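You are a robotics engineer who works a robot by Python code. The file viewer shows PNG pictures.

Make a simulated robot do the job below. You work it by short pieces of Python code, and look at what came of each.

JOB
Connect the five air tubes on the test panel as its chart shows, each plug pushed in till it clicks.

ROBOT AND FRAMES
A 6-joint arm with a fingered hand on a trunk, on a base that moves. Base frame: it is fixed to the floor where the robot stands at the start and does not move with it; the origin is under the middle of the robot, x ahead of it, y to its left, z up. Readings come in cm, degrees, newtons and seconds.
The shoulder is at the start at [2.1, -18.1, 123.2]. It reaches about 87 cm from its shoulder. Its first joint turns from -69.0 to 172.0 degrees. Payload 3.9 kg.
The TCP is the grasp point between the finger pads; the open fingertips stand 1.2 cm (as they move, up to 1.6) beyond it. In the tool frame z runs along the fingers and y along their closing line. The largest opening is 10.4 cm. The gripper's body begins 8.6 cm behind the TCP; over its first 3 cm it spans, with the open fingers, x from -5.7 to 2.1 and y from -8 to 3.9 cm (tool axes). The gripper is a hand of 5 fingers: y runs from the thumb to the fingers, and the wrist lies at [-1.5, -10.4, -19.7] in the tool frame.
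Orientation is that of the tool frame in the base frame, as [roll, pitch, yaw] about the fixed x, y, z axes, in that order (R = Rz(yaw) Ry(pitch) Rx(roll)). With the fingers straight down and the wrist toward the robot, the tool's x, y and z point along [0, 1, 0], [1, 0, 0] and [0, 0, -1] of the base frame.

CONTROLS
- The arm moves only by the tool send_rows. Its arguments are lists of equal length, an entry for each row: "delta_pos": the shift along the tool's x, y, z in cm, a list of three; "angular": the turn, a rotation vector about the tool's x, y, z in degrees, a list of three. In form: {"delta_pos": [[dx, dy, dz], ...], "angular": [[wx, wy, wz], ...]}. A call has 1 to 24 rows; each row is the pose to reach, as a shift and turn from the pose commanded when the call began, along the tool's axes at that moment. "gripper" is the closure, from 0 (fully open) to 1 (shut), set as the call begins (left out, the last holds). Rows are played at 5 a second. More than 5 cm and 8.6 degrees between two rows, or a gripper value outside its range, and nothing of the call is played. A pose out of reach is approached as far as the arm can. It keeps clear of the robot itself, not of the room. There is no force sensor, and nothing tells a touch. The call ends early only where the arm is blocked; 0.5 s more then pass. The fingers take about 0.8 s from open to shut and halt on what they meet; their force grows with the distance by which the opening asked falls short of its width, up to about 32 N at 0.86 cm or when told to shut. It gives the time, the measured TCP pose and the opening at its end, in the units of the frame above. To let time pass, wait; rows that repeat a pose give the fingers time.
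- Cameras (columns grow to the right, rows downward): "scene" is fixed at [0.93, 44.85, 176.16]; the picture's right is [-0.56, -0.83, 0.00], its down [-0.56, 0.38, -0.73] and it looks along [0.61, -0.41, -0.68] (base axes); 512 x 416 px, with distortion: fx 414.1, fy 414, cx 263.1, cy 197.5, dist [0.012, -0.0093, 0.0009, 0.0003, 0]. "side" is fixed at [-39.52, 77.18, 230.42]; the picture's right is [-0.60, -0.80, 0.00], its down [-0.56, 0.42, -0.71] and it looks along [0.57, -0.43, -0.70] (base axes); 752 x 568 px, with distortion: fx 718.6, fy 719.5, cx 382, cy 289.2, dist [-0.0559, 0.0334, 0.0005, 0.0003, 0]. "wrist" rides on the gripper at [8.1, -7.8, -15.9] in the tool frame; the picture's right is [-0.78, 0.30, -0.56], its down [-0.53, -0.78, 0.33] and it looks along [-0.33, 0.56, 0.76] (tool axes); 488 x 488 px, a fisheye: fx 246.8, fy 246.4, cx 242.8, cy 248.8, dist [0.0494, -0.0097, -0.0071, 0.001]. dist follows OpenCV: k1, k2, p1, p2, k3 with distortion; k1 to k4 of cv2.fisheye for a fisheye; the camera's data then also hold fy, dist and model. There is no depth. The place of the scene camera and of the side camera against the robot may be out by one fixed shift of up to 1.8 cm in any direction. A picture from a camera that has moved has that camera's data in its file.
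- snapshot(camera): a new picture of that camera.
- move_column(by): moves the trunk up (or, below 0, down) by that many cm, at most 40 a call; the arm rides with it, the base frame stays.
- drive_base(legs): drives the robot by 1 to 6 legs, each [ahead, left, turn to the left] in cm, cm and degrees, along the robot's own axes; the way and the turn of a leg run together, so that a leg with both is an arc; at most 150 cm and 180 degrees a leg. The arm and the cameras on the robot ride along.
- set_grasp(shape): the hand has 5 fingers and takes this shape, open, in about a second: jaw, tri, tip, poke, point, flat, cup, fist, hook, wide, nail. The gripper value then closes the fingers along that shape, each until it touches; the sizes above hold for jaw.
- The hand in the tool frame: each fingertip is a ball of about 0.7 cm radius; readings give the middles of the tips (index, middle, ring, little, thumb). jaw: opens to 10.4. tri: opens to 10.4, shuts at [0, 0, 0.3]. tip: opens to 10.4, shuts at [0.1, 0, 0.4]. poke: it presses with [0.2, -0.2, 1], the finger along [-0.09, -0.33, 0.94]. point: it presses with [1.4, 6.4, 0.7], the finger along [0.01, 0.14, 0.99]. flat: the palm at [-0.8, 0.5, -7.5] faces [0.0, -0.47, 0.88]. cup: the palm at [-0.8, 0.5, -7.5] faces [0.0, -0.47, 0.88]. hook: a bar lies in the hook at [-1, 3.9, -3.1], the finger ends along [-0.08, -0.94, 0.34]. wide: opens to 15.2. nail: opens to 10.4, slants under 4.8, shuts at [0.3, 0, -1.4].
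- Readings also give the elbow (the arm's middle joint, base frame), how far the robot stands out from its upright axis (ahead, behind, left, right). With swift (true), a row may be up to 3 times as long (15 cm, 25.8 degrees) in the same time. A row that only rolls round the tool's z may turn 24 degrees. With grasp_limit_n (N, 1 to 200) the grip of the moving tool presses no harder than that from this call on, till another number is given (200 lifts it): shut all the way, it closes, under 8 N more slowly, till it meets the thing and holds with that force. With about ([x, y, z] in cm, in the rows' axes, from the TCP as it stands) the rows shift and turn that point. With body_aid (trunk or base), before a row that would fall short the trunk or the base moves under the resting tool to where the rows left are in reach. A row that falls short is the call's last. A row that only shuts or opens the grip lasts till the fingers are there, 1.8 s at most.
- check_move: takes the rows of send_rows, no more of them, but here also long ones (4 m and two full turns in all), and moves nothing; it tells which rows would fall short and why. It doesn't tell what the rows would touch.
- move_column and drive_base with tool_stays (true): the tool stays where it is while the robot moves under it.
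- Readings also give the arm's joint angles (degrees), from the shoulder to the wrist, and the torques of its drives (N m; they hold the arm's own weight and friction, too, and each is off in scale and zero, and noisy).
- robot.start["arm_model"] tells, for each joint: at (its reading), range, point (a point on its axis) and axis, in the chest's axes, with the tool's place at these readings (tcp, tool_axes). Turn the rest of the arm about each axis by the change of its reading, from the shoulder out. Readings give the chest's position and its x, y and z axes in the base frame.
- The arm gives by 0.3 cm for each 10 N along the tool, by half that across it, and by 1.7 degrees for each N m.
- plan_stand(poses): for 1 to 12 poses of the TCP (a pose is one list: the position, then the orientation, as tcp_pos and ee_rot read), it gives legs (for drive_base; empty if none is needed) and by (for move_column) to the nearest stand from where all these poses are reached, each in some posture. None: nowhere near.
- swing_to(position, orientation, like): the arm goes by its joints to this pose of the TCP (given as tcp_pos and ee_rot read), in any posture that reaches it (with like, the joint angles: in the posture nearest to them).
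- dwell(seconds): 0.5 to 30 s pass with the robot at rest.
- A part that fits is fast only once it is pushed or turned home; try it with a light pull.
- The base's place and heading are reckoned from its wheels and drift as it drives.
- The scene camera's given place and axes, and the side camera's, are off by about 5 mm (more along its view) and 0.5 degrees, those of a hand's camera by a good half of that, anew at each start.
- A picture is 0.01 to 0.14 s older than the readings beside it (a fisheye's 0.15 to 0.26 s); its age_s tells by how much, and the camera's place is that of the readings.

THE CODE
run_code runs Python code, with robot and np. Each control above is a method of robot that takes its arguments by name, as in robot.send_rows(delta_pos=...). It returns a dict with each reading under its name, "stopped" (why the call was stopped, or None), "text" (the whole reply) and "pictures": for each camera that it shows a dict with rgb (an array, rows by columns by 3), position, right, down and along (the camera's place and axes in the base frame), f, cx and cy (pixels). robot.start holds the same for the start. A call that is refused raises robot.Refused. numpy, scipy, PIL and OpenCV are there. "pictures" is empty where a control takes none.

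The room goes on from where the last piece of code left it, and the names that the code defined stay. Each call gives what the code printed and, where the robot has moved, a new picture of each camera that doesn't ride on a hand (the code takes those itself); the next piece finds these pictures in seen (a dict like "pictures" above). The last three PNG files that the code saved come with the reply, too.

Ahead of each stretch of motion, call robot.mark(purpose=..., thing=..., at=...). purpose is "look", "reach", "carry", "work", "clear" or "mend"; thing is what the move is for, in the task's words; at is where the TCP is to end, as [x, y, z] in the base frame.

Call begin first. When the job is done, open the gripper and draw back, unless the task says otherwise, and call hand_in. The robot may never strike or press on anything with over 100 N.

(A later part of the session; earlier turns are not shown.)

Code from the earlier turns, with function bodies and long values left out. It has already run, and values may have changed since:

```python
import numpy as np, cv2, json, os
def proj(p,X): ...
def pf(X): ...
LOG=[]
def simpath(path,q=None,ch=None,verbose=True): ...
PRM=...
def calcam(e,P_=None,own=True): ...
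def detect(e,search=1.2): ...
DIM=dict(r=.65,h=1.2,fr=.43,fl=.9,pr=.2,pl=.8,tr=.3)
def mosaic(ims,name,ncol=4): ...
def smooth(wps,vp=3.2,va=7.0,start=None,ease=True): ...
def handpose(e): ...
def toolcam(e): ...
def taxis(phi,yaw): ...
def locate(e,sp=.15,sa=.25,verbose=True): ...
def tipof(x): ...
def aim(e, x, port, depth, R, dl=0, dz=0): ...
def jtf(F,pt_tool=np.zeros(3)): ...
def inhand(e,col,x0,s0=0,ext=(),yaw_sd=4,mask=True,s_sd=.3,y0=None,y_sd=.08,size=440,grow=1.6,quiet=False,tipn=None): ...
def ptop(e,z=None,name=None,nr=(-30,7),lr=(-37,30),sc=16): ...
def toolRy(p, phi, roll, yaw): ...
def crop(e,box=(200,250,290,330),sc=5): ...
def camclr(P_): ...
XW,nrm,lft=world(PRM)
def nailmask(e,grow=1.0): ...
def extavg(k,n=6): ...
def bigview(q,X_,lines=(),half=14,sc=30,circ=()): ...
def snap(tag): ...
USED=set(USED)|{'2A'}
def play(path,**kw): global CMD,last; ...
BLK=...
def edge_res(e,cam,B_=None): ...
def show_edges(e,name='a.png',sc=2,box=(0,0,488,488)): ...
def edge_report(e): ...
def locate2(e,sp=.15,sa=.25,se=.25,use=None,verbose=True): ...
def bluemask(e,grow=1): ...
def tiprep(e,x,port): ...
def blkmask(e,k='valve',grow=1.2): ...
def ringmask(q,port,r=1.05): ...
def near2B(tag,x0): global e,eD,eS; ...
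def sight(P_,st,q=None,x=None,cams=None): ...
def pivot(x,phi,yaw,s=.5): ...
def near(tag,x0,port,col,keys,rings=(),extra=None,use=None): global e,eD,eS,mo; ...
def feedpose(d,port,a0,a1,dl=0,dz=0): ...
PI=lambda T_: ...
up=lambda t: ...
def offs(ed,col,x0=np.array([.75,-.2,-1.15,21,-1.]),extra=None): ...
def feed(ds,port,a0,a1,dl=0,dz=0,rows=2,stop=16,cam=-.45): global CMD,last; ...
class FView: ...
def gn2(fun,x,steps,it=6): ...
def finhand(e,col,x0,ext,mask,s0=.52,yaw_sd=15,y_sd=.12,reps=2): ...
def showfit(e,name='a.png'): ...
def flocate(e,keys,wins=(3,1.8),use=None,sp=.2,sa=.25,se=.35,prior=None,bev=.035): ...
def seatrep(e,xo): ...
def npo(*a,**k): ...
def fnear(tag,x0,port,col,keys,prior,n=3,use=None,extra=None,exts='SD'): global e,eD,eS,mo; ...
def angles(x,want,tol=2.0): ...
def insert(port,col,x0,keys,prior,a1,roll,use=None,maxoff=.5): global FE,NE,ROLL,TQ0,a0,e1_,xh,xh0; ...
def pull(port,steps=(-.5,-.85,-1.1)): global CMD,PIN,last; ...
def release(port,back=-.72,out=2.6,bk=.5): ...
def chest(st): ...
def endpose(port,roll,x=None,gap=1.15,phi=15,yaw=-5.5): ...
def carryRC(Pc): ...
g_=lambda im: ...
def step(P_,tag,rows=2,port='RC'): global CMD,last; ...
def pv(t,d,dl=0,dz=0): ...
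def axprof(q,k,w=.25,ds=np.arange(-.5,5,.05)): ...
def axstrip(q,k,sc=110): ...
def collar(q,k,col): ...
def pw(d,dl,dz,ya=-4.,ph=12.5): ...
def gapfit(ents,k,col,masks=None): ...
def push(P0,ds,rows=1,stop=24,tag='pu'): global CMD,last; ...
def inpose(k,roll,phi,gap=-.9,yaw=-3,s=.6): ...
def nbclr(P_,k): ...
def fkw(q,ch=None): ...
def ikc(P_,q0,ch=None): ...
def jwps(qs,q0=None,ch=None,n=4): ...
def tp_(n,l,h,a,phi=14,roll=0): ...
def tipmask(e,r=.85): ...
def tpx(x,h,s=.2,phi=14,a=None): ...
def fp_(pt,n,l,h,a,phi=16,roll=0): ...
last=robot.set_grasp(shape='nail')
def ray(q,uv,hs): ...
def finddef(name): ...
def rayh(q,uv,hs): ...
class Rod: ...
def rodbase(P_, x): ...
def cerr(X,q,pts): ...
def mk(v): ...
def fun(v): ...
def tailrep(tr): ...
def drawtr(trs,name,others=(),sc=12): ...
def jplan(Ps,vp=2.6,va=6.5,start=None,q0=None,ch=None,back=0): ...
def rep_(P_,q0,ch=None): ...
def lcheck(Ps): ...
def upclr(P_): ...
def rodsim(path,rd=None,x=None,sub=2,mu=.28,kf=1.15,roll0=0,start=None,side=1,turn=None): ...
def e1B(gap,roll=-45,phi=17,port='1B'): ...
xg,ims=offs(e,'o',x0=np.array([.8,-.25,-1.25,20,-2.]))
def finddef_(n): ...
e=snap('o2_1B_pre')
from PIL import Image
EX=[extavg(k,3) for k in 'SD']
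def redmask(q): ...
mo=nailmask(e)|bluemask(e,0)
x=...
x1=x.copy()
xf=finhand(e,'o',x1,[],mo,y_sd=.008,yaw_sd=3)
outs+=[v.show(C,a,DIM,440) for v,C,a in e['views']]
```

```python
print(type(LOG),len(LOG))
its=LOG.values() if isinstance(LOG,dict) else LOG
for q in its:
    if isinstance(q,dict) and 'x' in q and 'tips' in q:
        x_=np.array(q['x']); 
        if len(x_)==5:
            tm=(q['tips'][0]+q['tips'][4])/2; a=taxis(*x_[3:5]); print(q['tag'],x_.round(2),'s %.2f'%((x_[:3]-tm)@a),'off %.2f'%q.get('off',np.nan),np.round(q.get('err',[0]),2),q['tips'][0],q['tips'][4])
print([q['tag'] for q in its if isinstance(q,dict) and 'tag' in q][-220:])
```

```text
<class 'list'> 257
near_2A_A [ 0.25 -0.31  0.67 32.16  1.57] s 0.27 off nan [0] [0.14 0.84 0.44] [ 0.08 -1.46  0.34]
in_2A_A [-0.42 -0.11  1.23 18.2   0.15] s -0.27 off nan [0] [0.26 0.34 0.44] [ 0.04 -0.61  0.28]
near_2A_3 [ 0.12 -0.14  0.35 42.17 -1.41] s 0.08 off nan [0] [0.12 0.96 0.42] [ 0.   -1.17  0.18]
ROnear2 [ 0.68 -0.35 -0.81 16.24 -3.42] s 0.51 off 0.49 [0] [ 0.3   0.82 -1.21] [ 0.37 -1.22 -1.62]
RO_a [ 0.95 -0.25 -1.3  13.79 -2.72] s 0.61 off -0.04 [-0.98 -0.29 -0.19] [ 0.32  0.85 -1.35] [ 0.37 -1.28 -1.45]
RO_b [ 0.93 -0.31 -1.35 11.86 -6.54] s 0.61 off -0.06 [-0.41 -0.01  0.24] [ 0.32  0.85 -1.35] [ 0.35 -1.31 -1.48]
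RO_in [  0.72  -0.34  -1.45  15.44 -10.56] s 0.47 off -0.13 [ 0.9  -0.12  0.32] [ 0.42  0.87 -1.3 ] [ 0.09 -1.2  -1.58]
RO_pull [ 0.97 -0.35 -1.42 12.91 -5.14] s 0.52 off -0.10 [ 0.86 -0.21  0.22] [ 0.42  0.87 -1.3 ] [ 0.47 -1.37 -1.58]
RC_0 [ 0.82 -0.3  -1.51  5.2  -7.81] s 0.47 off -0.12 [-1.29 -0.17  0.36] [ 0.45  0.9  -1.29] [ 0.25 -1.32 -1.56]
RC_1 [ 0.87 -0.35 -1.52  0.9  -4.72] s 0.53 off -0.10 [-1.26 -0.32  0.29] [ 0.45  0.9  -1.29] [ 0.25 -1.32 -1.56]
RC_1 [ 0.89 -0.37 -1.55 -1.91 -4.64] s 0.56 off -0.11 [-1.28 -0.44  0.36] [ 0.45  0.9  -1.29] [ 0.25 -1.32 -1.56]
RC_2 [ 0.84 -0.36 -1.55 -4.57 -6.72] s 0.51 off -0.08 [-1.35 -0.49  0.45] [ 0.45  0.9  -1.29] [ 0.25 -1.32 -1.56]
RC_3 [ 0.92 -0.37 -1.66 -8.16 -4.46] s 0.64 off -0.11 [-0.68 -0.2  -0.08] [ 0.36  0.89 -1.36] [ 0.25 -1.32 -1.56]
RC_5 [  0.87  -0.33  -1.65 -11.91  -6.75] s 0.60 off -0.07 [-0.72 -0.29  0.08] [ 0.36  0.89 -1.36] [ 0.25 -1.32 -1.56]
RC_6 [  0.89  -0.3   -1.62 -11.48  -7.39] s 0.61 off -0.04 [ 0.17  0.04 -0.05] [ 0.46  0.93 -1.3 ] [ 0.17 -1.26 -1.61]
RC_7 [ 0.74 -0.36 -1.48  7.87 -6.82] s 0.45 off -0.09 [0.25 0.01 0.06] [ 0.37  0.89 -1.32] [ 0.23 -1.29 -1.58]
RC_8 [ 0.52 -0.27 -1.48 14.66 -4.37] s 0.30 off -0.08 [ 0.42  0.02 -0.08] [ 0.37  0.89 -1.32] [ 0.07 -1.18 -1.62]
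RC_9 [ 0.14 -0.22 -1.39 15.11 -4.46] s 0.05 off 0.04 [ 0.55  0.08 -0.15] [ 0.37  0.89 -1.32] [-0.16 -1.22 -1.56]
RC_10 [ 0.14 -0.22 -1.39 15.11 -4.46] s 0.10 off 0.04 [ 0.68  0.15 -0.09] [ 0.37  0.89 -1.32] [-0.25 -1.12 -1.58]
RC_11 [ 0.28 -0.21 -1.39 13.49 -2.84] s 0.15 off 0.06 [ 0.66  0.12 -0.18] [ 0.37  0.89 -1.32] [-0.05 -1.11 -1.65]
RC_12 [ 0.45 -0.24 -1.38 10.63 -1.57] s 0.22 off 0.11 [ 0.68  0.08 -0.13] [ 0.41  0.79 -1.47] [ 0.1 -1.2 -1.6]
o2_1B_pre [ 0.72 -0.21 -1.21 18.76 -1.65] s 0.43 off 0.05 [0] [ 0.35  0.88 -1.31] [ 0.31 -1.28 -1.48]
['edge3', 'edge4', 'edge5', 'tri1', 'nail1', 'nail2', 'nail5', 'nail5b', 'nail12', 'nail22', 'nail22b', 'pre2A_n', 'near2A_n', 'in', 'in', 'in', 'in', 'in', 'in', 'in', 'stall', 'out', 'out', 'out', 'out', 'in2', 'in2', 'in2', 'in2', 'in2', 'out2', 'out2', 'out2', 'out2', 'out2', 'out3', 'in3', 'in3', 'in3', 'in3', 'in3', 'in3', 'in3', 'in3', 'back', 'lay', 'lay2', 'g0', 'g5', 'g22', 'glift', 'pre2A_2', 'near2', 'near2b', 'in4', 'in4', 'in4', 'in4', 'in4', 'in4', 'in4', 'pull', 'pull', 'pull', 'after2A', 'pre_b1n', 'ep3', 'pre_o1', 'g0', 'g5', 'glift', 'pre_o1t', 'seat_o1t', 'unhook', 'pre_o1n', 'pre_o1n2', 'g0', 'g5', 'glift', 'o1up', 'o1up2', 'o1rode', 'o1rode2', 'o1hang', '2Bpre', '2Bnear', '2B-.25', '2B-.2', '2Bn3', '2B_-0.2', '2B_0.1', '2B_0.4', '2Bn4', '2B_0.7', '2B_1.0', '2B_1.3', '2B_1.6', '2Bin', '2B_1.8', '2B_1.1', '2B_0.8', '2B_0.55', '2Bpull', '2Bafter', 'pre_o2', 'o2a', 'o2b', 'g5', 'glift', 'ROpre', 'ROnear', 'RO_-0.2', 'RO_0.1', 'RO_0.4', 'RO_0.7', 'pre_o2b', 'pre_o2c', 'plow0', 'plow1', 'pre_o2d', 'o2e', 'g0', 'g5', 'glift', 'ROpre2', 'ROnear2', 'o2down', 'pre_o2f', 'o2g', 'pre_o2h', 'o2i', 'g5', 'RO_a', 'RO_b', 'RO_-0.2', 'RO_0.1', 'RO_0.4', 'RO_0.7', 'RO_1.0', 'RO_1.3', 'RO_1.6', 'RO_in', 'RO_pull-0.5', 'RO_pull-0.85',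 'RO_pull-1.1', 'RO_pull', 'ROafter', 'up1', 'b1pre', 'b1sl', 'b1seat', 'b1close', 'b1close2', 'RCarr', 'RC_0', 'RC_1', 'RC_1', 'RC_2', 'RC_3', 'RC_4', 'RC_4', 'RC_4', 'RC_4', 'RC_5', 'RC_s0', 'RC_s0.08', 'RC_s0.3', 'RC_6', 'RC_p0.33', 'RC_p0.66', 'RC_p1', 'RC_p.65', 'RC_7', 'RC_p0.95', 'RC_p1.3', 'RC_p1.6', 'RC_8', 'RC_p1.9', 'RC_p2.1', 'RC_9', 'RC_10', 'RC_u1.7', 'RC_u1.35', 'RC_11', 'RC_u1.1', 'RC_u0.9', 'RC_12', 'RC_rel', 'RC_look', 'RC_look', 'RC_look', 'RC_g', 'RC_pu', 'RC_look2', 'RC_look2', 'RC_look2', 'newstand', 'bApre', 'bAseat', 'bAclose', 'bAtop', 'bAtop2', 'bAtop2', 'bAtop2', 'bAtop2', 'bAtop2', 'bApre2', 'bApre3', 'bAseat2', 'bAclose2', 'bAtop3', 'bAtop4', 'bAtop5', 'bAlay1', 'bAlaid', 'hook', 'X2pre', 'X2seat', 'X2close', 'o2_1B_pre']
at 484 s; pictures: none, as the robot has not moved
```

```python
def geoyaw(e,phi):
    d=e['tips'][0]-e['tips'][4]; f=np.radians(phi); return -np.degrees((d[0]*np.cos(f)+d[2]*np.sin(f))/d[1])-2.2
def finhand2(e,col,x0,ext,mask,s0=.52,yaw_sd=1.5,y_sd=.02,reps=2,yaw0=None):
    tm=(e['tips'][0]+e['tips'][4])/2; x=np.array(x0,float); hp_,hR=handpose(e); tc=toolcam(e); cs=[calcam(q) for q in ext]
    y0=geoyaw(e,x[3]) if yaw0 is None else yaw0
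    for rep in range(reps):
        a=taxis(*x[3:5]); v=FView(tc,e['rgb'],x[:3],a,col,mask,pad=5 if rep==0 else 3,ss=2); ev=[FView(c_,q['rgb'],hp_+hR@x[:3],hR@a,col,q.get('mask'),ss=4) for c_,q in zip(cs,ext)]
        def fun(x):
            a=taxis(*x[3:5]); s_=(x[:3]-tm)@a; g=x[:3]-s_*a; pr=[(g[1]-tm[1]+.02)/y_sd,(s_-s0)/1,(x[4]-y0)/yaw_sd]
            return np.concatenate([v.res(x[:3],a)]+[u.res(hp_+hR@x[:3],hR@a) for u in ev]+[np.tile(pr,16)])
        x,rms=gn2(fun,x,[.03,.03,.03,1.2,1.2],it=6 if rep==0 else 4)
    a=taxis(*x[3:5]); s_=(x[:3]-tm)@a; off=(x[:3]-s_*a-tm)@np.cross(a,[0,1,0]); e['x']=x; e['off']=off; e['views']=[(v.v,x[:3],a)]+[(u.v,hp_+hR@x[:3],hR@a) for u in ev]
    print(e['tag'],'C',x[:3],'phi %.1f yaw %.1f (prior %.1f) s %.2f off %.2f rms %.2f'%(*x[3:5],y0,s_,off,rms),'tip',tipof(x)); return x
eA=e
xa=finhand2(eA,'o',xf,[],mo,yaw_sd=.7); tiprep(eA,xa,'1B'); outs=[v.show(C,a,DIM,440) for v,C,a in eA['views']]
e=snap('o2_1B_pre2'); detect(e); locate(e); flocate(e,['valve'],prior=PRM[f"p{e['i']}"])
mo=nailmask(e)|bluemask(e,0)
xb=finhand2(e,'o',xa,[],mo,yaw_sd=.7); tiprep(e,xb,'1B'); outs+=[v.show(C,a,DIM,440) for v,C,a in e['views']]
hp_,hR=handpose(e)
outs+=[cv2.resize(bigview(q,hp_+hR@xb[:3],half=14,sc=16),(440,440)) for q in EX]
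mosaic(outs,'a.png')
for ph,ya in ((13,-4),(15,-4),(17,-4),(17,-1),(15,-1),(19,-2)):
    print(ph,ya,[camclr(aim(e,pivot(xb,ph,ya),'1B',d,toolRy(nrm,ph,-45,ya))) for d in (-.4,.4,.9,1.1)])
```

```text
o2_1B_pre C [ 0.78 -0.24 -1.26] phi 11.0 yaw -4.9 (prior -4.7) s 0.47 off 0.04 rms 3.62 tip [ 2.83 -0.42 -0.86]
tip-port [-3.68 -0.1   0.07] dir left 7.4 up 5.2 deg
locate ['P', '1A', '1B'] res px 0.13 corr [ 0.16 -0.05 -0.22 -0.1  -0.02 -0.05] hand-cmd(n,l,z) [ 0.11 -0.17  0.07] [ 0.11 -0.03 -0.22]
flocate n 63 corr [ 0.15 -0.05 -0.26 -0.22 -0.17 -0.05] hand-cmd [ 0.12 -0.19  0.07] sd [0.02 0.01 0.02]
o2_1B_pre2 C [ 0.84 -0.26 -1.31] phi 1.6 yaw -4.8 (prior -4.1) s 0.51 off 0.07 rms 3.86 tip [ 2.93 -0.44 -1.25]
tip-port [-3.7   0.17  0.33] dir left 13.9 up 11.6 deg
13 -4 [('panel', np.float64(0.8)), ('panel', np.float64(-0.0)), ('panel', np.float64(-0.5)), ('panel', np.float64(-0.7))]
15 -4 [('panel', np.float64(1.42)), ('panel', np.float64(0.62)), ('panel', np.float64(0.12)), ('panel', np.float64(-0.08))]
17 -4 [('panel', np.float64(2.05)), ('panel', np.float64(1.25)), ('panel', np.float64(0.75)), ('panel', np.float64(0.55))]
17 -1 [('panel', np.float64(2.46)), ('panel', np.float64(1.66)), ('panel', np.float64(1.16)), ('panel', np.float64(0.96))]
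15 -1 [('panel', np.float64(1.83)), ('panel', np.float64(1.03)), ('panel', np.float64(0.53)), ('panel', np.float64(0.33))]
19 -2 [('panel', np.float64(2.96)), ('panel', np.float64(2.16)), ('panel', np.float64(1.66)), ('panel', np.float64(1.46))]
at 486 s; pictures: a.png
```

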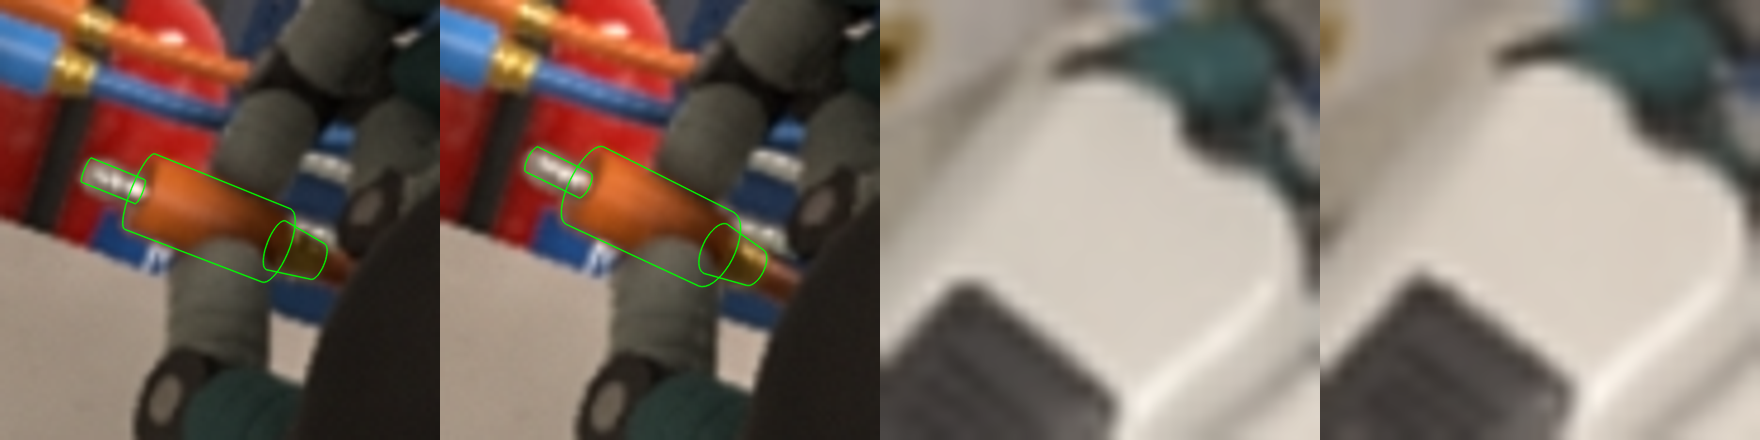

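```python
outs=[]; x=xb.copy(); TR=[]
for i in range(3):
    e=snap(f'o2_1B_t{i}'); PRM[f"p{e['i']}"]=PRM[f"p{eA['i']+1}"].copy(); e['rings']={}
    mo=nailmask(e)|bluemask(e,0)
    x=finhand2(e,'o',x,[],mo,yaw_sd=.5,yaw0=-5.); tiprep(e,x,'1B'); outs+=[v.show(C,a,DIM,440) for v,C,a in e['views']]; TR.append(e)
mosaic(outs,'a.png')
for q in LOG:
    if q.get('tag','') in ('RC_5','RC_s0','RC_s0.08','RC_s0.3','RC_6','RC_p0.33','RC_p0.66','RC_p1','RC_p.65','RC_7','RC_p0.95','RC_p1.3','RC_p1.6') and 'cmd' in q:
        R_=q['cmd'][1]; n_=R_.T@nrm; print(q['tag'],(pf(q['cmd'][0]+R_@[.3,-.2,-1.43])-pf(XW['RC'])).round(2),'phi %.1f yaw %.1f'%(np.degrees(np.arctan2(n_[2],n_[0])),np.degrees(np.arcsin(n_[1]))),q['tq'])
```

```text
o2_1B_t0 C [ 0.83 -0.26 -1.31] phi 0.7 yaw -5.3 (prior -5.0) s 0.50 off 0.08 rms 3.86 tip [ 2.92 -0.46 -1.28]
tip-port [-3.72  0.21  0.34] dir left 14.9 up 11.9 deg
o2_1B_t1 C [ 0.83 -0.26 -1.31] phi 0.7 yaw -5.3 (prior -5.0) s 0.50 off 0.08 rms 3.45 tip [ 2.92 -0.46 -1.28]
tip-port [-3.72  0.21  0.34] dir left 14.9 up 11.9 deg
o2_1B_t2 C [ 0.83 -0.26 -1.31] phi 0.7 yaw -5.3 (prior -5.0) s 0.50 off 0.08 rms 3.75 tip [ 2.92 -0.46 -1.28]
tip-port [-3.72  0.21  0.34] dir left 14.9 up 11.9 deg
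RC_5 [-3.15  0.17 -0.21] phi 9.5 yaw -5.5 [14.61  9.87  0.66  5.48  0.    0.03  0.08]
RC_s0 [-2.63  0.62 -0.31] phi 9.5 yaw -5.0 [14.08 10.84  0.44  5.91  0.11  0.14  0.19]
RC_s0.08 [-2.35  0.55 -0.31] phi 9.5 yaw -5.0 [14.73  9.44  0.9   5.58 -0.1   0.26  0.1 ]
RC_s0.3 [-2.13  0.48 -0.31] phi 9.5 yaw -5.0 [16.31  9.57  0.85  6.03 -0.18  0.88  0.15]
RC_6 [-2.13  0.48 -0.31] phi 9.5 yaw -5.0 [16.31  9.57  0.85  6.03 -0.18  0.88  0.15]
RC_p0.33 [-2.23  0.17 -0.21] phi 10.5 yaw -4.7 [15.85 10.73  0.92  5.96 -0.3   0.79  0.24]
RC_p0.66 [-2.27 -0.13 -0.12] phi 11.5 yaw -4.3 [15.34 12.12  0.75  5.71 -0.33  0.71  0.2 ]
RC_p1 [-2.24 -0.45 -0.02] phi 12.5 yaw -4.0 [15.61 12.9   0.98  5.6  -0.5   0.75  0.17]
RC_p.65 [-1.95 -0.45 -0.02] phi 12.5 yaw -4.0 [15.66 12.38  0.68  6.56 -0.28  1.53  0.35]
RC_7 [-1.95 -0.45 -0.02] phi 12.5 yaw -4.0 [15.66 12.38  0.68  6.56 -0.28  1.53  0.35]
RC_p0.95 [-1.65 -0.6   0.08] phi 12.5 yaw -4.0 [16.27 11.94  1.03  6.55 -0.34  2.21  0.39]
RC_p1.3 [-1.3  -0.65  0.1 ] phi 12.5 yaw -4.0 [18.63 11.56  0.64  6.93 -0.53  2.95  0.44]
RC_p1.6 [-1.   -0.65  0.1 ] phi 12.5 yaw -4.0 [19.82 10.8   1.14  7.57 -0.43  3.69  0.49]
at 487 s; pictures: a.png
```

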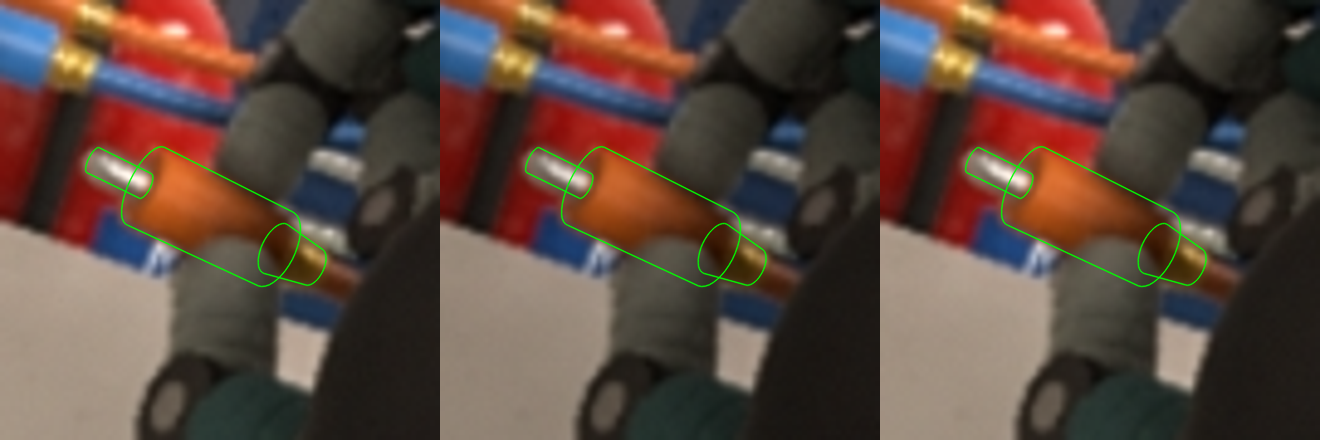

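```python
print(finddef_('FView'))
es=TR+[snap('o2_1B_t') for i in range(3)]
e=es[-1]; e['rgb']=np.mean([q['rgb'].astype(float) for q in es],0).round().astype(np.uint8); e['tag']='o2_1B_avg'
detect(e); locate(e); flocate(e,['valve'],prior=PRM[f"p{e['i']}"])
mo=nailmask(e)|bluemask(e,0); outs=[]; XS=[]
for y0,p0_ in ((-7,0),(-4.5,4),(-2,8),(1,14)):
    x=pivot(x,p0_,y0)
    x=finhand2(e,'o',x,[],mo,yaw_sd=.3,yaw0=y0,reps=3); tiprep(e,x,'1B'); outs+=[v.show(C,a,DIM,440) for v,C,a in e['views']]; XS.append(x.copy())
mosaic(outs,'a.png')
Image.fromarray(crop(e,(205,262,275,312),14)).save('b.png')
```

```text
[]
locate ['P', '1A', '1B'] res px 0.15 corr [ 0.18 -0.06 -0.26 -0.2  -0.03 -0.1 ] hand-cmd(n,l,z) [ 0.11 -0.2   0.06] [ 0.01 -0.04 -0.28]
flocate n 62 corr [ 0.15 -0.04 -0.27 -0.27 -0.19 -0.05] hand-cmd [ 0.12 -0.19  0.07] sd [0.02 0.01 0.02]
o2_1B_avg C [ 0.86 -0.28 -1.36] phi -2.7 yaw -6.9 (prior -7.0) s 0.53 off 0.06 rms 3.65 tip [ 2.94 -0.53 -1.45]
tip-port [-3.75  0.38  0.4 ] dir left 18.2 up 12.8 deg
o2_1B_avg C [ 0.81 -0.24 -1.26] phi 1.7 yaw -4.5 (prior -4.5) s 0.48 off 0.12 rms 3.65 tip [ 2.9  -0.41 -1.19]
tip-port [-3.71  0.1   0.31] dir left 13.7 up 11.7 deg
o2_1B_avg C [ 0.78 -0.23 -1.24] phi 6.0 yaw -2.2 (prior -2.0) s 0.47 off 0.10 rms 3.66 tip [ 2.87 -0.32 -1.02]
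tip-port [-3.68 -0.08  0.26] dir left 9.1 up 10.5 deg
o2_1B_avg C [ 0.74 -0.19 -1.16] phi 12.9 yaw 1.0 (prior 1.0) s 0.45 off 0.14 rms 3.67 tip [ 2.79 -0.16 -0.69]
tip-port [-3.66 -0.44  0.13] dir left 2.0 up 8.1 deg
at 487 s; pictures: a.png, b.png
```

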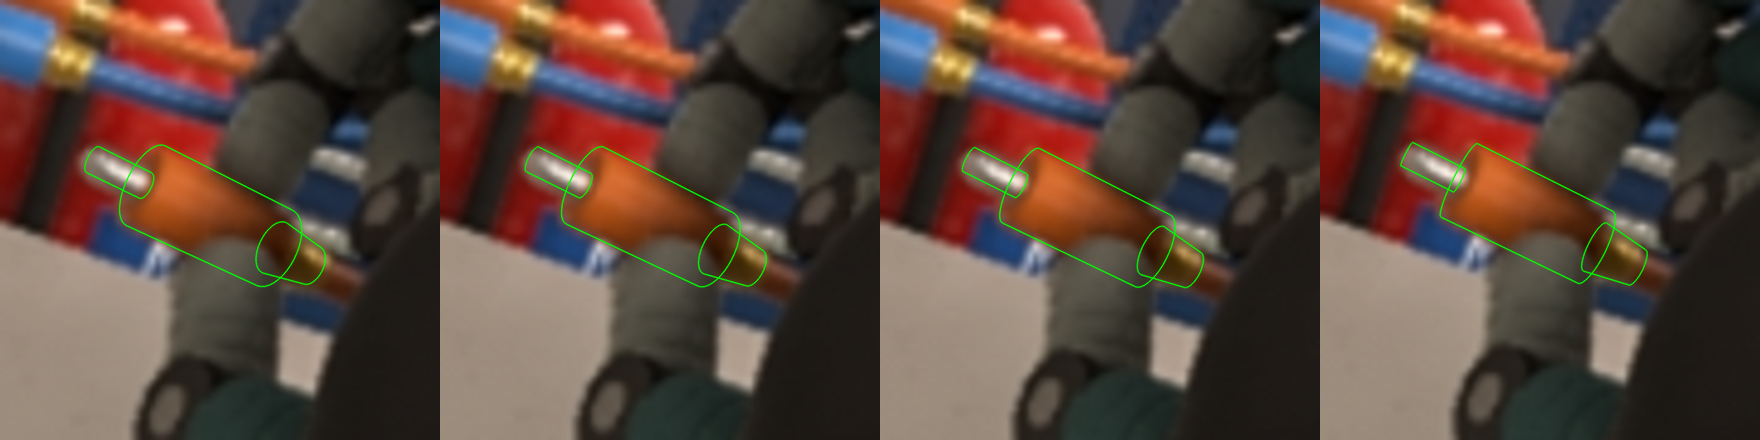

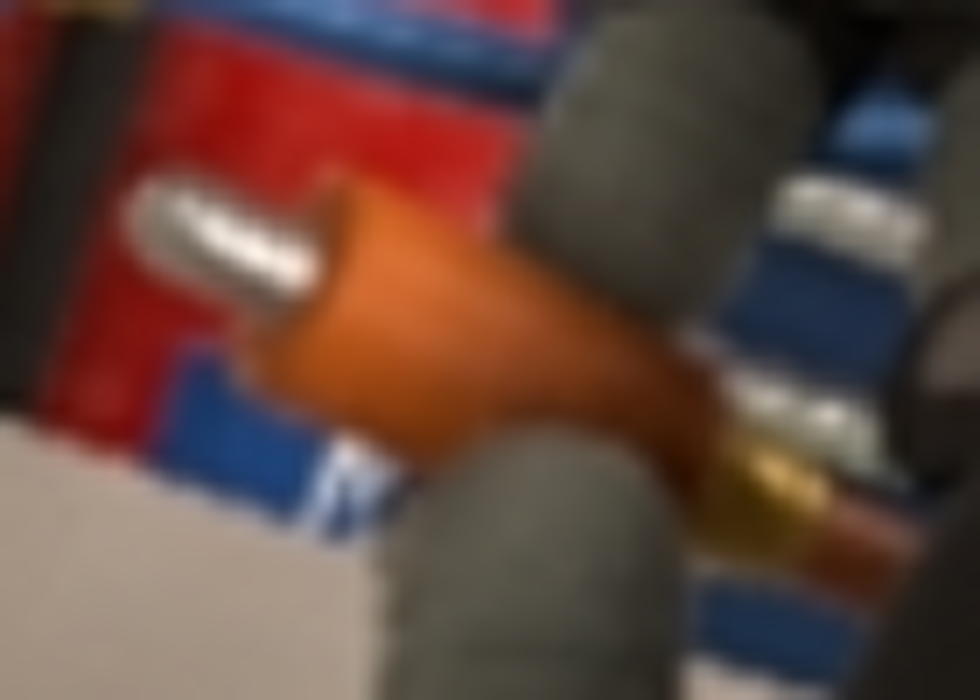

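```python
print(finddef_('jtf'))
for pre,port in (('2B','2B'),('RO_','RO')):
    t0=None
    for q in LOG:
        tg=q.get('tag','')
        if tg.startswith(pre) and 'tq' in q and 'cmd' in q:
            R_=q['cmd'][1]; n_=R_.T@nrm
            print(tg,'cmd',(pf(q['cmd'][0]+R_@[.3,-.2,-1.43])-pf(XW[port])).round(2),'act',(pf(q['tcp']+q['R']@[.3,-.2,-1.43])-pf(XW[port])).round(2),'phi %.1f'%(np.degrees(np.arctan2(n_[2],n_[0]))),q['tq'][[0,1,3,4,5,6]],q['tips'][0],q['tips'][4])
print(jtf(-nrm))
```

```text
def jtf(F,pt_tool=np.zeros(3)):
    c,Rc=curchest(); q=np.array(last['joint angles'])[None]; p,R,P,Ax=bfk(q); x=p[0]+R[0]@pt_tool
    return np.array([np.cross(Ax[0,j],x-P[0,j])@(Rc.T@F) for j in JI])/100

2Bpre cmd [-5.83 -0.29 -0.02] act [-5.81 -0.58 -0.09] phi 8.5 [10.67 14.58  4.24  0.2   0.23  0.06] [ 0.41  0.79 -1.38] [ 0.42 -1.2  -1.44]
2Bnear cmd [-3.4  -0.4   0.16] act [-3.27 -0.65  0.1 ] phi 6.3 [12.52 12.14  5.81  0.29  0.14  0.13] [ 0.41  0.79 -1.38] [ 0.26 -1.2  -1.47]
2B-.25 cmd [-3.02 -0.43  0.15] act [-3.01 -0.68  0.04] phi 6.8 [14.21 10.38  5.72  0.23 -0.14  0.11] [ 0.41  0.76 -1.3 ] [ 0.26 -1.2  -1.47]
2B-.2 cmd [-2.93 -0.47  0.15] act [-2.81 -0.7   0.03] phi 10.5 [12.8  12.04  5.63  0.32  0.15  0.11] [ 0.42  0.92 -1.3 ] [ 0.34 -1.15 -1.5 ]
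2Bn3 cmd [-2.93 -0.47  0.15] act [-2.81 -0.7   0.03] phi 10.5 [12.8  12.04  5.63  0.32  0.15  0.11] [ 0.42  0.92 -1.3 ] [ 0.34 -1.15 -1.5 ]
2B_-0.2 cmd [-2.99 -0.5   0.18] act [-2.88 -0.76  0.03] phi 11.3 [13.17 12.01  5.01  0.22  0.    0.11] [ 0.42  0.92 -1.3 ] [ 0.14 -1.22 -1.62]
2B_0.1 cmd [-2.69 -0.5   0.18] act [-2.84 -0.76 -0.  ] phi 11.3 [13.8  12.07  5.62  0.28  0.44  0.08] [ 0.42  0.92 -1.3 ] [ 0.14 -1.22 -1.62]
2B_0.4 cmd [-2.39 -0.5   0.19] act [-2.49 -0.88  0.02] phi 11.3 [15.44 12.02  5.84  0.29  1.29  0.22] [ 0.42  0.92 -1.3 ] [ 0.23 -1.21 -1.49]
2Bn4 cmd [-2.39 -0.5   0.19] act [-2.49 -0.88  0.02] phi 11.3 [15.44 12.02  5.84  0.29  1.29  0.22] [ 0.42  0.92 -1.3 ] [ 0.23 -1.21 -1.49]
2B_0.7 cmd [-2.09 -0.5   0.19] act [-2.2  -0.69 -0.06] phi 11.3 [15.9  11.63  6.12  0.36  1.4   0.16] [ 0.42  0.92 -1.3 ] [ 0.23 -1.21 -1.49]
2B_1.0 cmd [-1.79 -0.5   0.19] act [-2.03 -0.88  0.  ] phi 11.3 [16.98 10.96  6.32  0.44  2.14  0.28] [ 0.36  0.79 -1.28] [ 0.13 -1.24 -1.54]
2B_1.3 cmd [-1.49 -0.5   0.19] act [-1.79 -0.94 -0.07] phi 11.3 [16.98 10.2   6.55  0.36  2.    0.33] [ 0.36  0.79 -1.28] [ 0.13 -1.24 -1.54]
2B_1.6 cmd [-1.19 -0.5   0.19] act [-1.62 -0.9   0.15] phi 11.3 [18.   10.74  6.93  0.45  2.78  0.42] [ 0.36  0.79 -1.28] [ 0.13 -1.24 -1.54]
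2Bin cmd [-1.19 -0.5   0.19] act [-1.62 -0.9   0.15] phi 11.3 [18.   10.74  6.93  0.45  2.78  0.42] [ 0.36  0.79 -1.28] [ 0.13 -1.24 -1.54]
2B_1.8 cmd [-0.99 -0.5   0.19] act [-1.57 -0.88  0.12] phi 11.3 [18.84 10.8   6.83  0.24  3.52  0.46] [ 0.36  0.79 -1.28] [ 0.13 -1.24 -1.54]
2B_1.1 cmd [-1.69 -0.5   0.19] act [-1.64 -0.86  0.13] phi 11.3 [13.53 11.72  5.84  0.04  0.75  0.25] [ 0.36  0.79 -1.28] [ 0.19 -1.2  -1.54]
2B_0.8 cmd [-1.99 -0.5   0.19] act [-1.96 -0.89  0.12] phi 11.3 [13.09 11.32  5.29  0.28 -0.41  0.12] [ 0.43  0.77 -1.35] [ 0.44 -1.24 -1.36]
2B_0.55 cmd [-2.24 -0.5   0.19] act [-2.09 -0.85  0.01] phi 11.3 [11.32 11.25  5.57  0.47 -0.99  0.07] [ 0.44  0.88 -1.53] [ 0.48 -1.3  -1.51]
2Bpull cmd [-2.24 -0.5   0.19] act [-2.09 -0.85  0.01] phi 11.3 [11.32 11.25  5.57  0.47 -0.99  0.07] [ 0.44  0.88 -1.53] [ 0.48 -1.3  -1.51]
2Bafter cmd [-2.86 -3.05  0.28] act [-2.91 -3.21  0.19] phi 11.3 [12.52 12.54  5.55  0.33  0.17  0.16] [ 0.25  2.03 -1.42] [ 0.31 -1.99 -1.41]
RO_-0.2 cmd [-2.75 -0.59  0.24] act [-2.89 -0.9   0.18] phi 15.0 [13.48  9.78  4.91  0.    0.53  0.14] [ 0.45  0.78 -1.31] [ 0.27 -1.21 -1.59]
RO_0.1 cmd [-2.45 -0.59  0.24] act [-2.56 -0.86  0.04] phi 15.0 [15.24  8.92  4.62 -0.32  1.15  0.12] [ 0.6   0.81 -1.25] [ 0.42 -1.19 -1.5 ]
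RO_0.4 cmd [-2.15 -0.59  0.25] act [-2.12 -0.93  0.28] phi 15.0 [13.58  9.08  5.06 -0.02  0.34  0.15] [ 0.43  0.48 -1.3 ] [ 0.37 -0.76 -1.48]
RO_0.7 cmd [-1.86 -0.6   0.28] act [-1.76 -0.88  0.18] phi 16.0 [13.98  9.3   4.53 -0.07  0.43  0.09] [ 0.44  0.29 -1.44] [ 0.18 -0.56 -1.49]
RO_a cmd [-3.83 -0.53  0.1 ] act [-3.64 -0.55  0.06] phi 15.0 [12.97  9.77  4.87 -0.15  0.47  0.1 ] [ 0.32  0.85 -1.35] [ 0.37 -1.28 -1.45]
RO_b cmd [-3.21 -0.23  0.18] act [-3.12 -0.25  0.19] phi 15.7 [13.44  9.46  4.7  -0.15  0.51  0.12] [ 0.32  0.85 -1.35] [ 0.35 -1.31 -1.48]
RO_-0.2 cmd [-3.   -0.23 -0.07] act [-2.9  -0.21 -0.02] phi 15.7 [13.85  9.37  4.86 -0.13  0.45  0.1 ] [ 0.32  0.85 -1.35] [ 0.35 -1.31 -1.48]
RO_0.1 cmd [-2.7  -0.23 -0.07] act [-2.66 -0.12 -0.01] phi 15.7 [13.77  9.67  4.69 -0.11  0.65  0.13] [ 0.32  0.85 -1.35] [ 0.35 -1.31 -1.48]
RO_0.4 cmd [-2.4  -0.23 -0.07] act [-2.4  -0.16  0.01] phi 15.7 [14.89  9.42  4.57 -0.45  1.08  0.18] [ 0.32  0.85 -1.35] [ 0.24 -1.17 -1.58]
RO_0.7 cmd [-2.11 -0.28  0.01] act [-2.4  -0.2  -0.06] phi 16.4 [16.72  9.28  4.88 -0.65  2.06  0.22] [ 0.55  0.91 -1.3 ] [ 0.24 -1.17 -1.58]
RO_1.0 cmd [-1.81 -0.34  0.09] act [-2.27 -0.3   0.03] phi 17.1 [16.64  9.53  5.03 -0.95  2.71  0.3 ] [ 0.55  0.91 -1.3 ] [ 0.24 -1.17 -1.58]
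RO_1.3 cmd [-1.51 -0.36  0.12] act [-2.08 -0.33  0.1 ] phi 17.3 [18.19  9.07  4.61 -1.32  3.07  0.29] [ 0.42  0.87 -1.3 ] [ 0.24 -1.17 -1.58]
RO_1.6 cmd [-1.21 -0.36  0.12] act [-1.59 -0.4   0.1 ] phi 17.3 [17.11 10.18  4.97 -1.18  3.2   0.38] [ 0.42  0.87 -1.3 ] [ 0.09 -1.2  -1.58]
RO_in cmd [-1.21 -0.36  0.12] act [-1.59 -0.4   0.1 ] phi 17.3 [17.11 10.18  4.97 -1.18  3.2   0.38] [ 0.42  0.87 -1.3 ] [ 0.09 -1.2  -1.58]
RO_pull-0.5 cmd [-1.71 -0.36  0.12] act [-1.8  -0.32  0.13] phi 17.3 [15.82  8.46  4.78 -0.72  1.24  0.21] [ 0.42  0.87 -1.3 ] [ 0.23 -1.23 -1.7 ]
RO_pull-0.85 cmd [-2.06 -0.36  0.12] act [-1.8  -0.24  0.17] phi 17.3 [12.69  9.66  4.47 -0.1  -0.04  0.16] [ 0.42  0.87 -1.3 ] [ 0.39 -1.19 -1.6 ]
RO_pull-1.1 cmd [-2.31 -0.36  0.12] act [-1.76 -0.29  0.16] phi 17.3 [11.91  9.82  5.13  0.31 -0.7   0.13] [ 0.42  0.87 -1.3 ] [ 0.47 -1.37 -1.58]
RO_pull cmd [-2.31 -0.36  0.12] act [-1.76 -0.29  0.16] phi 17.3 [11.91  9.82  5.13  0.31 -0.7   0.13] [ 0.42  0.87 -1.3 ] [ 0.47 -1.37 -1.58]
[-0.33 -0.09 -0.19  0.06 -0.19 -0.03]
at 487 s; pictures: none, as the robot has not moved
```

```python
xh=xh0=np.array([.83,-.255,-1.30,.8,-5.2]); e1_=e; ROLL=-45; port='1B'
tiprep(e,xh,port)
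Rm=toolRy(nrm,14.5,ROLL,-4.5)
Pm=lambda d:aim(e1_,xh,port,d,Rm,dl=-.08,dz=-.05)
path=smooth([Pm(-.9),Pm(-.35)],1.2,2.5)+[Pm(-.3)]
rows,_=simpath(path); print([camclr(Pm(d)) for d in (-.3,.35)],len(path))
robot.mark(purpose='work',thing='orange plug into port VALVE 1B',at=list(map(float,Pm(.9)[0])))
play(path); TQ0=np.array(last['joint torques']); FE=[]
F=step(Pm(.05),'1B_s.05',1,port)
F=step(Pm(.33),'1B_s.33',2,port)
q=FE[-1]; Image.fromarray(crop(q,(170,230,310,340),7)).save('a.png')
```

```text
tip-port [-3.71  0.19  0.34] dir left 14.7 up 11.8 deg
q_end [ 31.  32.  27. -60. -76. 127.] err 0.00 armclr 4.7 handclr 1.4 smin 3.8 maxstep 8 margin 25
[('panel', np.float64(1.02)), ('panel', np.float64(0.37))] 6
t 489.1 stop None tcp [64.36  4.06 96.11] err(n,l,z) [0.09 0.02 0.03] rot err [ 0.05 -0.08 -0.07] gap 0.61 tips [0.35, 0.88, -1.31] [0.25, -1.26, -1.64]
   q [29.3, 32.0, 0.0, 30.4, -58.6, -76.8, 126.0] tq [11.68, 11.7, 1.1, 5.88, -0.95, -0.62, 0.05]
1B_s.05 hand [ 0.11 -0.11 -0.22] dtq [ 1.13 -1.11  0.12 -0.27  0.43  0.13] F 2.2 tips [ 0.35  0.88 -1.31] [ 0.25 -1.26 -1.64] None
1B_s.33 hand [ 0.18 -0.22 -0.24] dtq [ 1.74 -1.19  0.88 -0.45  0.98  0.14] F 5.1 tips [ 0.4   0.97 -1.23] [ 0.15 -1.17 -1.57] None
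at 491 s; pictures: scene, side, a.png
```

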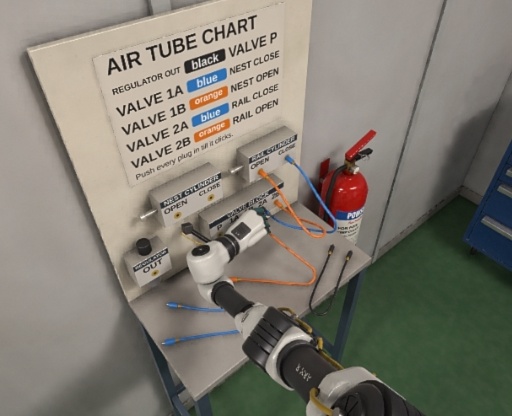

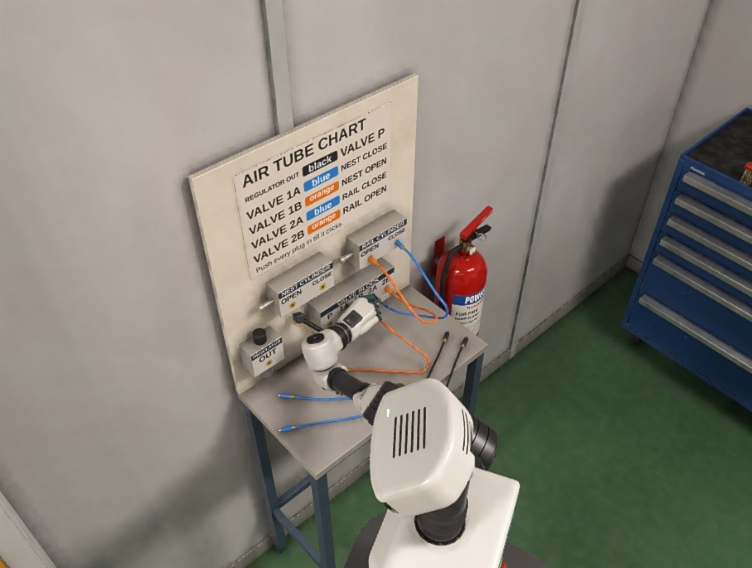

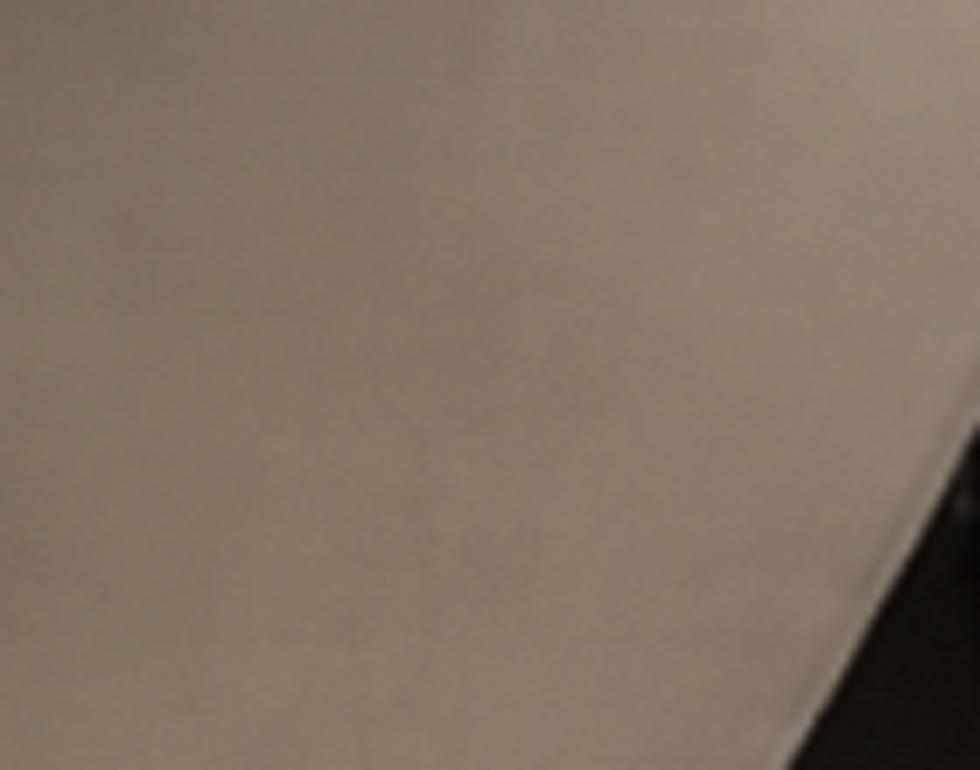

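```python
q=FE[-1]; q['rings']={}
flocate(q,['valve','nest','rail'],prior=PRM[f"p{e1_['i']}"]); tiprep(q,xh,port)
Image.fromarray(q['rgb']).resize((976,976),Image.LANCZOS).save('w.png')
EX=[extavg(k,3) for k in 'SD']
mosaic([bigview(q_,XW['1B']-2*nrm,half=16,sc=18,lines=[(np.array([XW['1B'],XW['1B']-3.2*nrm]),(0,255,0))]) for q_ in EX],'a.png')
```

```text
flocate n 38 corr [-0.02 -0.02 -0.04 -0.13 -0.07 -0.02] hand-cmd [-0.19 -0.28  0.07] sd [0.04 0.02 0.03]
tip-port [ 0.02 -0.17 -0.06] dir left 10.2 up 9.2 deg
at 491 s; pictures: w.png, a.png
```

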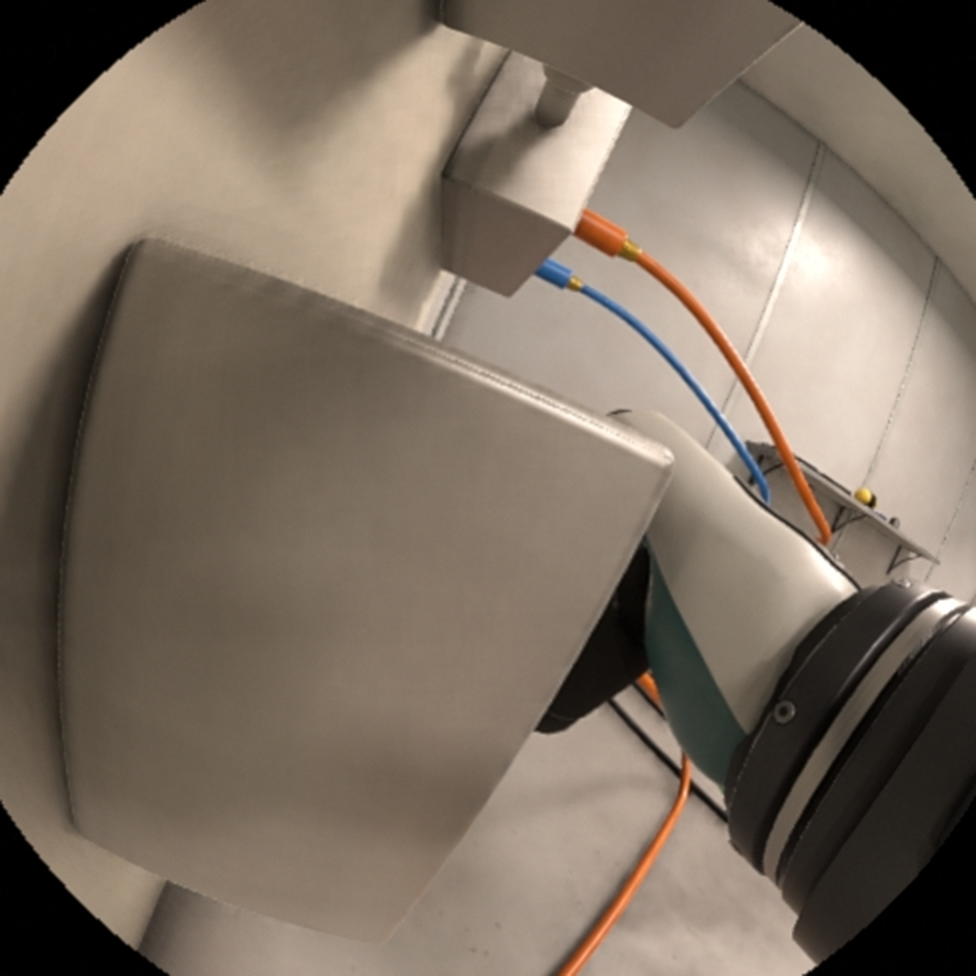

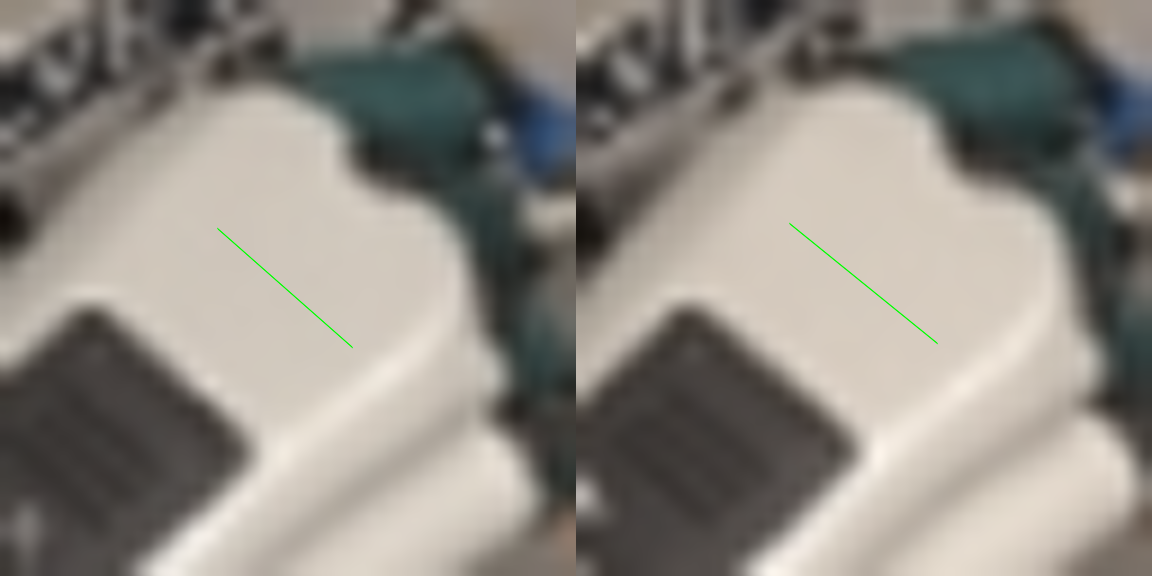

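```python
def Psw(t,d,dl,dz): return aim(e1_,pivot(xh0,xh0[3]+t*(17.3-xh0[3]),xh0[4]+t*(-4-xh0[4])),port,d,toolRy(nrm,14.5+2.8*t,ROLL,-4.5+.5*t),dl=dl,dz=dz)
for t,d,dl,dz in ((.33,.3,.05,-.03),(.66,.3,.12,0),(1,.3,.12,0)):
    F=step(Psw(t,d,dl,dz),f'1B_p{t}',1,port)
q=FE[-1]; q['rings']={}
flocate(q,['valve','nest','rail'],prior=[0,0,-.1,-.1,-.1,0]); xs=pivot(xh0,17.3,-4); tiprep(q,xs,port)
Image.fromarray(q['rgb']).resize((976,976),Image.LANCZOS).save('w.png')
```

```text
1B_p0.33 hand [ 0.22  0.3  -0.06] dtq [ 1.65 -0.14 -0.29 -0.34  0.29  0.09] F 1.5 tips [ 0.31  0.85 -1.28] [ 0.15 -1.17 -1.57] None
1B_p0.66 hand [0.17 0.56 0.07] dtq [ 1.17 -0.41  0.24 -0.39  0.16  0.09] F 0.8 tips [ 0.31  0.85 -1.28] [ 0.29 -1.23 -1.61] None
1B_p1 hand [0.21 0.65 0.35] dtq [ 1.73 -0.18  0.63 -0.59  0.28  0.12] F 1.4 tips [ 0.31  0.85 -1.28] [ 0.34 -1.29 -1.55] None
flocate n 52 corr [-0.04 -0.04 -0.02  0.3   0.01  0.15] hand-cmd [-0.02 -0.13  0.02] sd [0.02 0.02 0.02]
tip-port [ 0.16  0.17 -0.05] dir left -0.1 up 0.2 deg
at 493 s; pictures: scene, side, w.png
```

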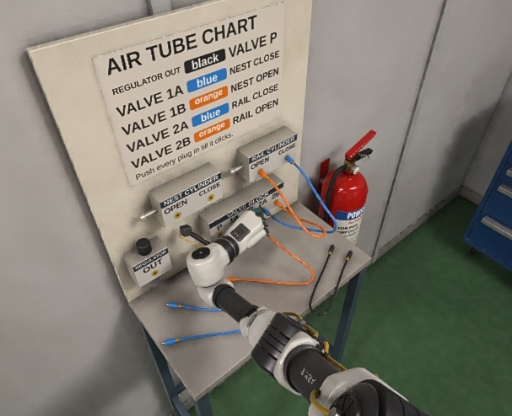

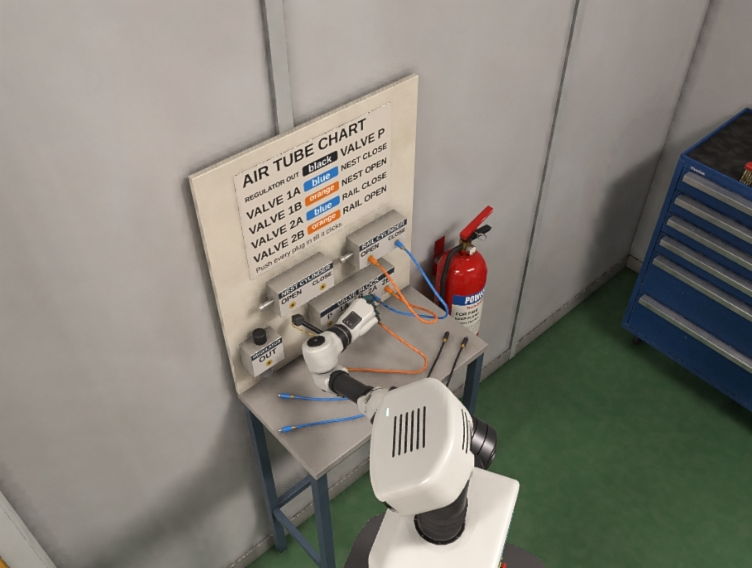

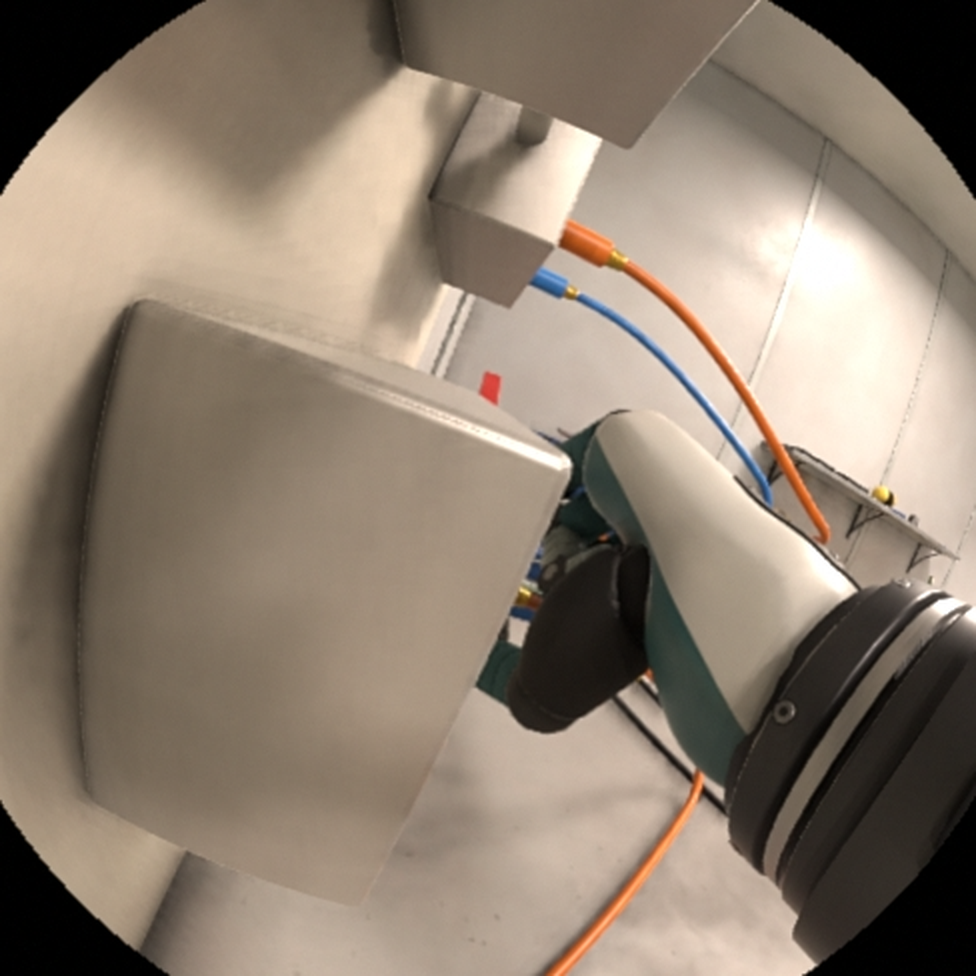

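```python
def ov(q,xs,box=(235,275,285,325),sc=14):
    im=crop(q,box,sc).copy(); tc=toolcam(q)
    for x_,c_ in xs:
        a=taxis(*x_[3:5]); pts=np.array([x_[:3]+s*a for s in (2.1,1.2,-1.2,-1.97,-3)]); u=((proj(tc,pts)-box[:2]+.5)*sc).astype(np.int32)
        cv2.polylines(im,[u],False,c_,1,cv2.LINE_AA)
        for p in u: cv2.circle(im,tuple(map(int,p)),3,c_,-1)
    return im
XSs=[(xh0,(0,255,0)),(pivot(xh0,17.3,-4),(255,255,0)),(pivot(xh0,-12,-5),(255,0,255))]
q2=snap('1B_p1b')
mosaic([g_(ov(e1_,XSs)),g_(ov(q,XSs)),g_(ov(q2,XSs))],'a.png')
```

```text
at 493 s; pictures: none, as the robot has not moved
```

```python
import os
ims=[g_(ov(e1_,XSs)),g_(ov(q,XSs)),g_(ov(q2,XSs))]
print([i.shape for i in ims], os.getcwd())
Image.fromarray(np.hstack(ims)).resize((1800,600)).save('z1.png')
```

```text
[(700, 700, 3), (700, 700, 3), (700, 700, 3)] /workdir/runs/start0
at 493 s; pictures: z1.png
```

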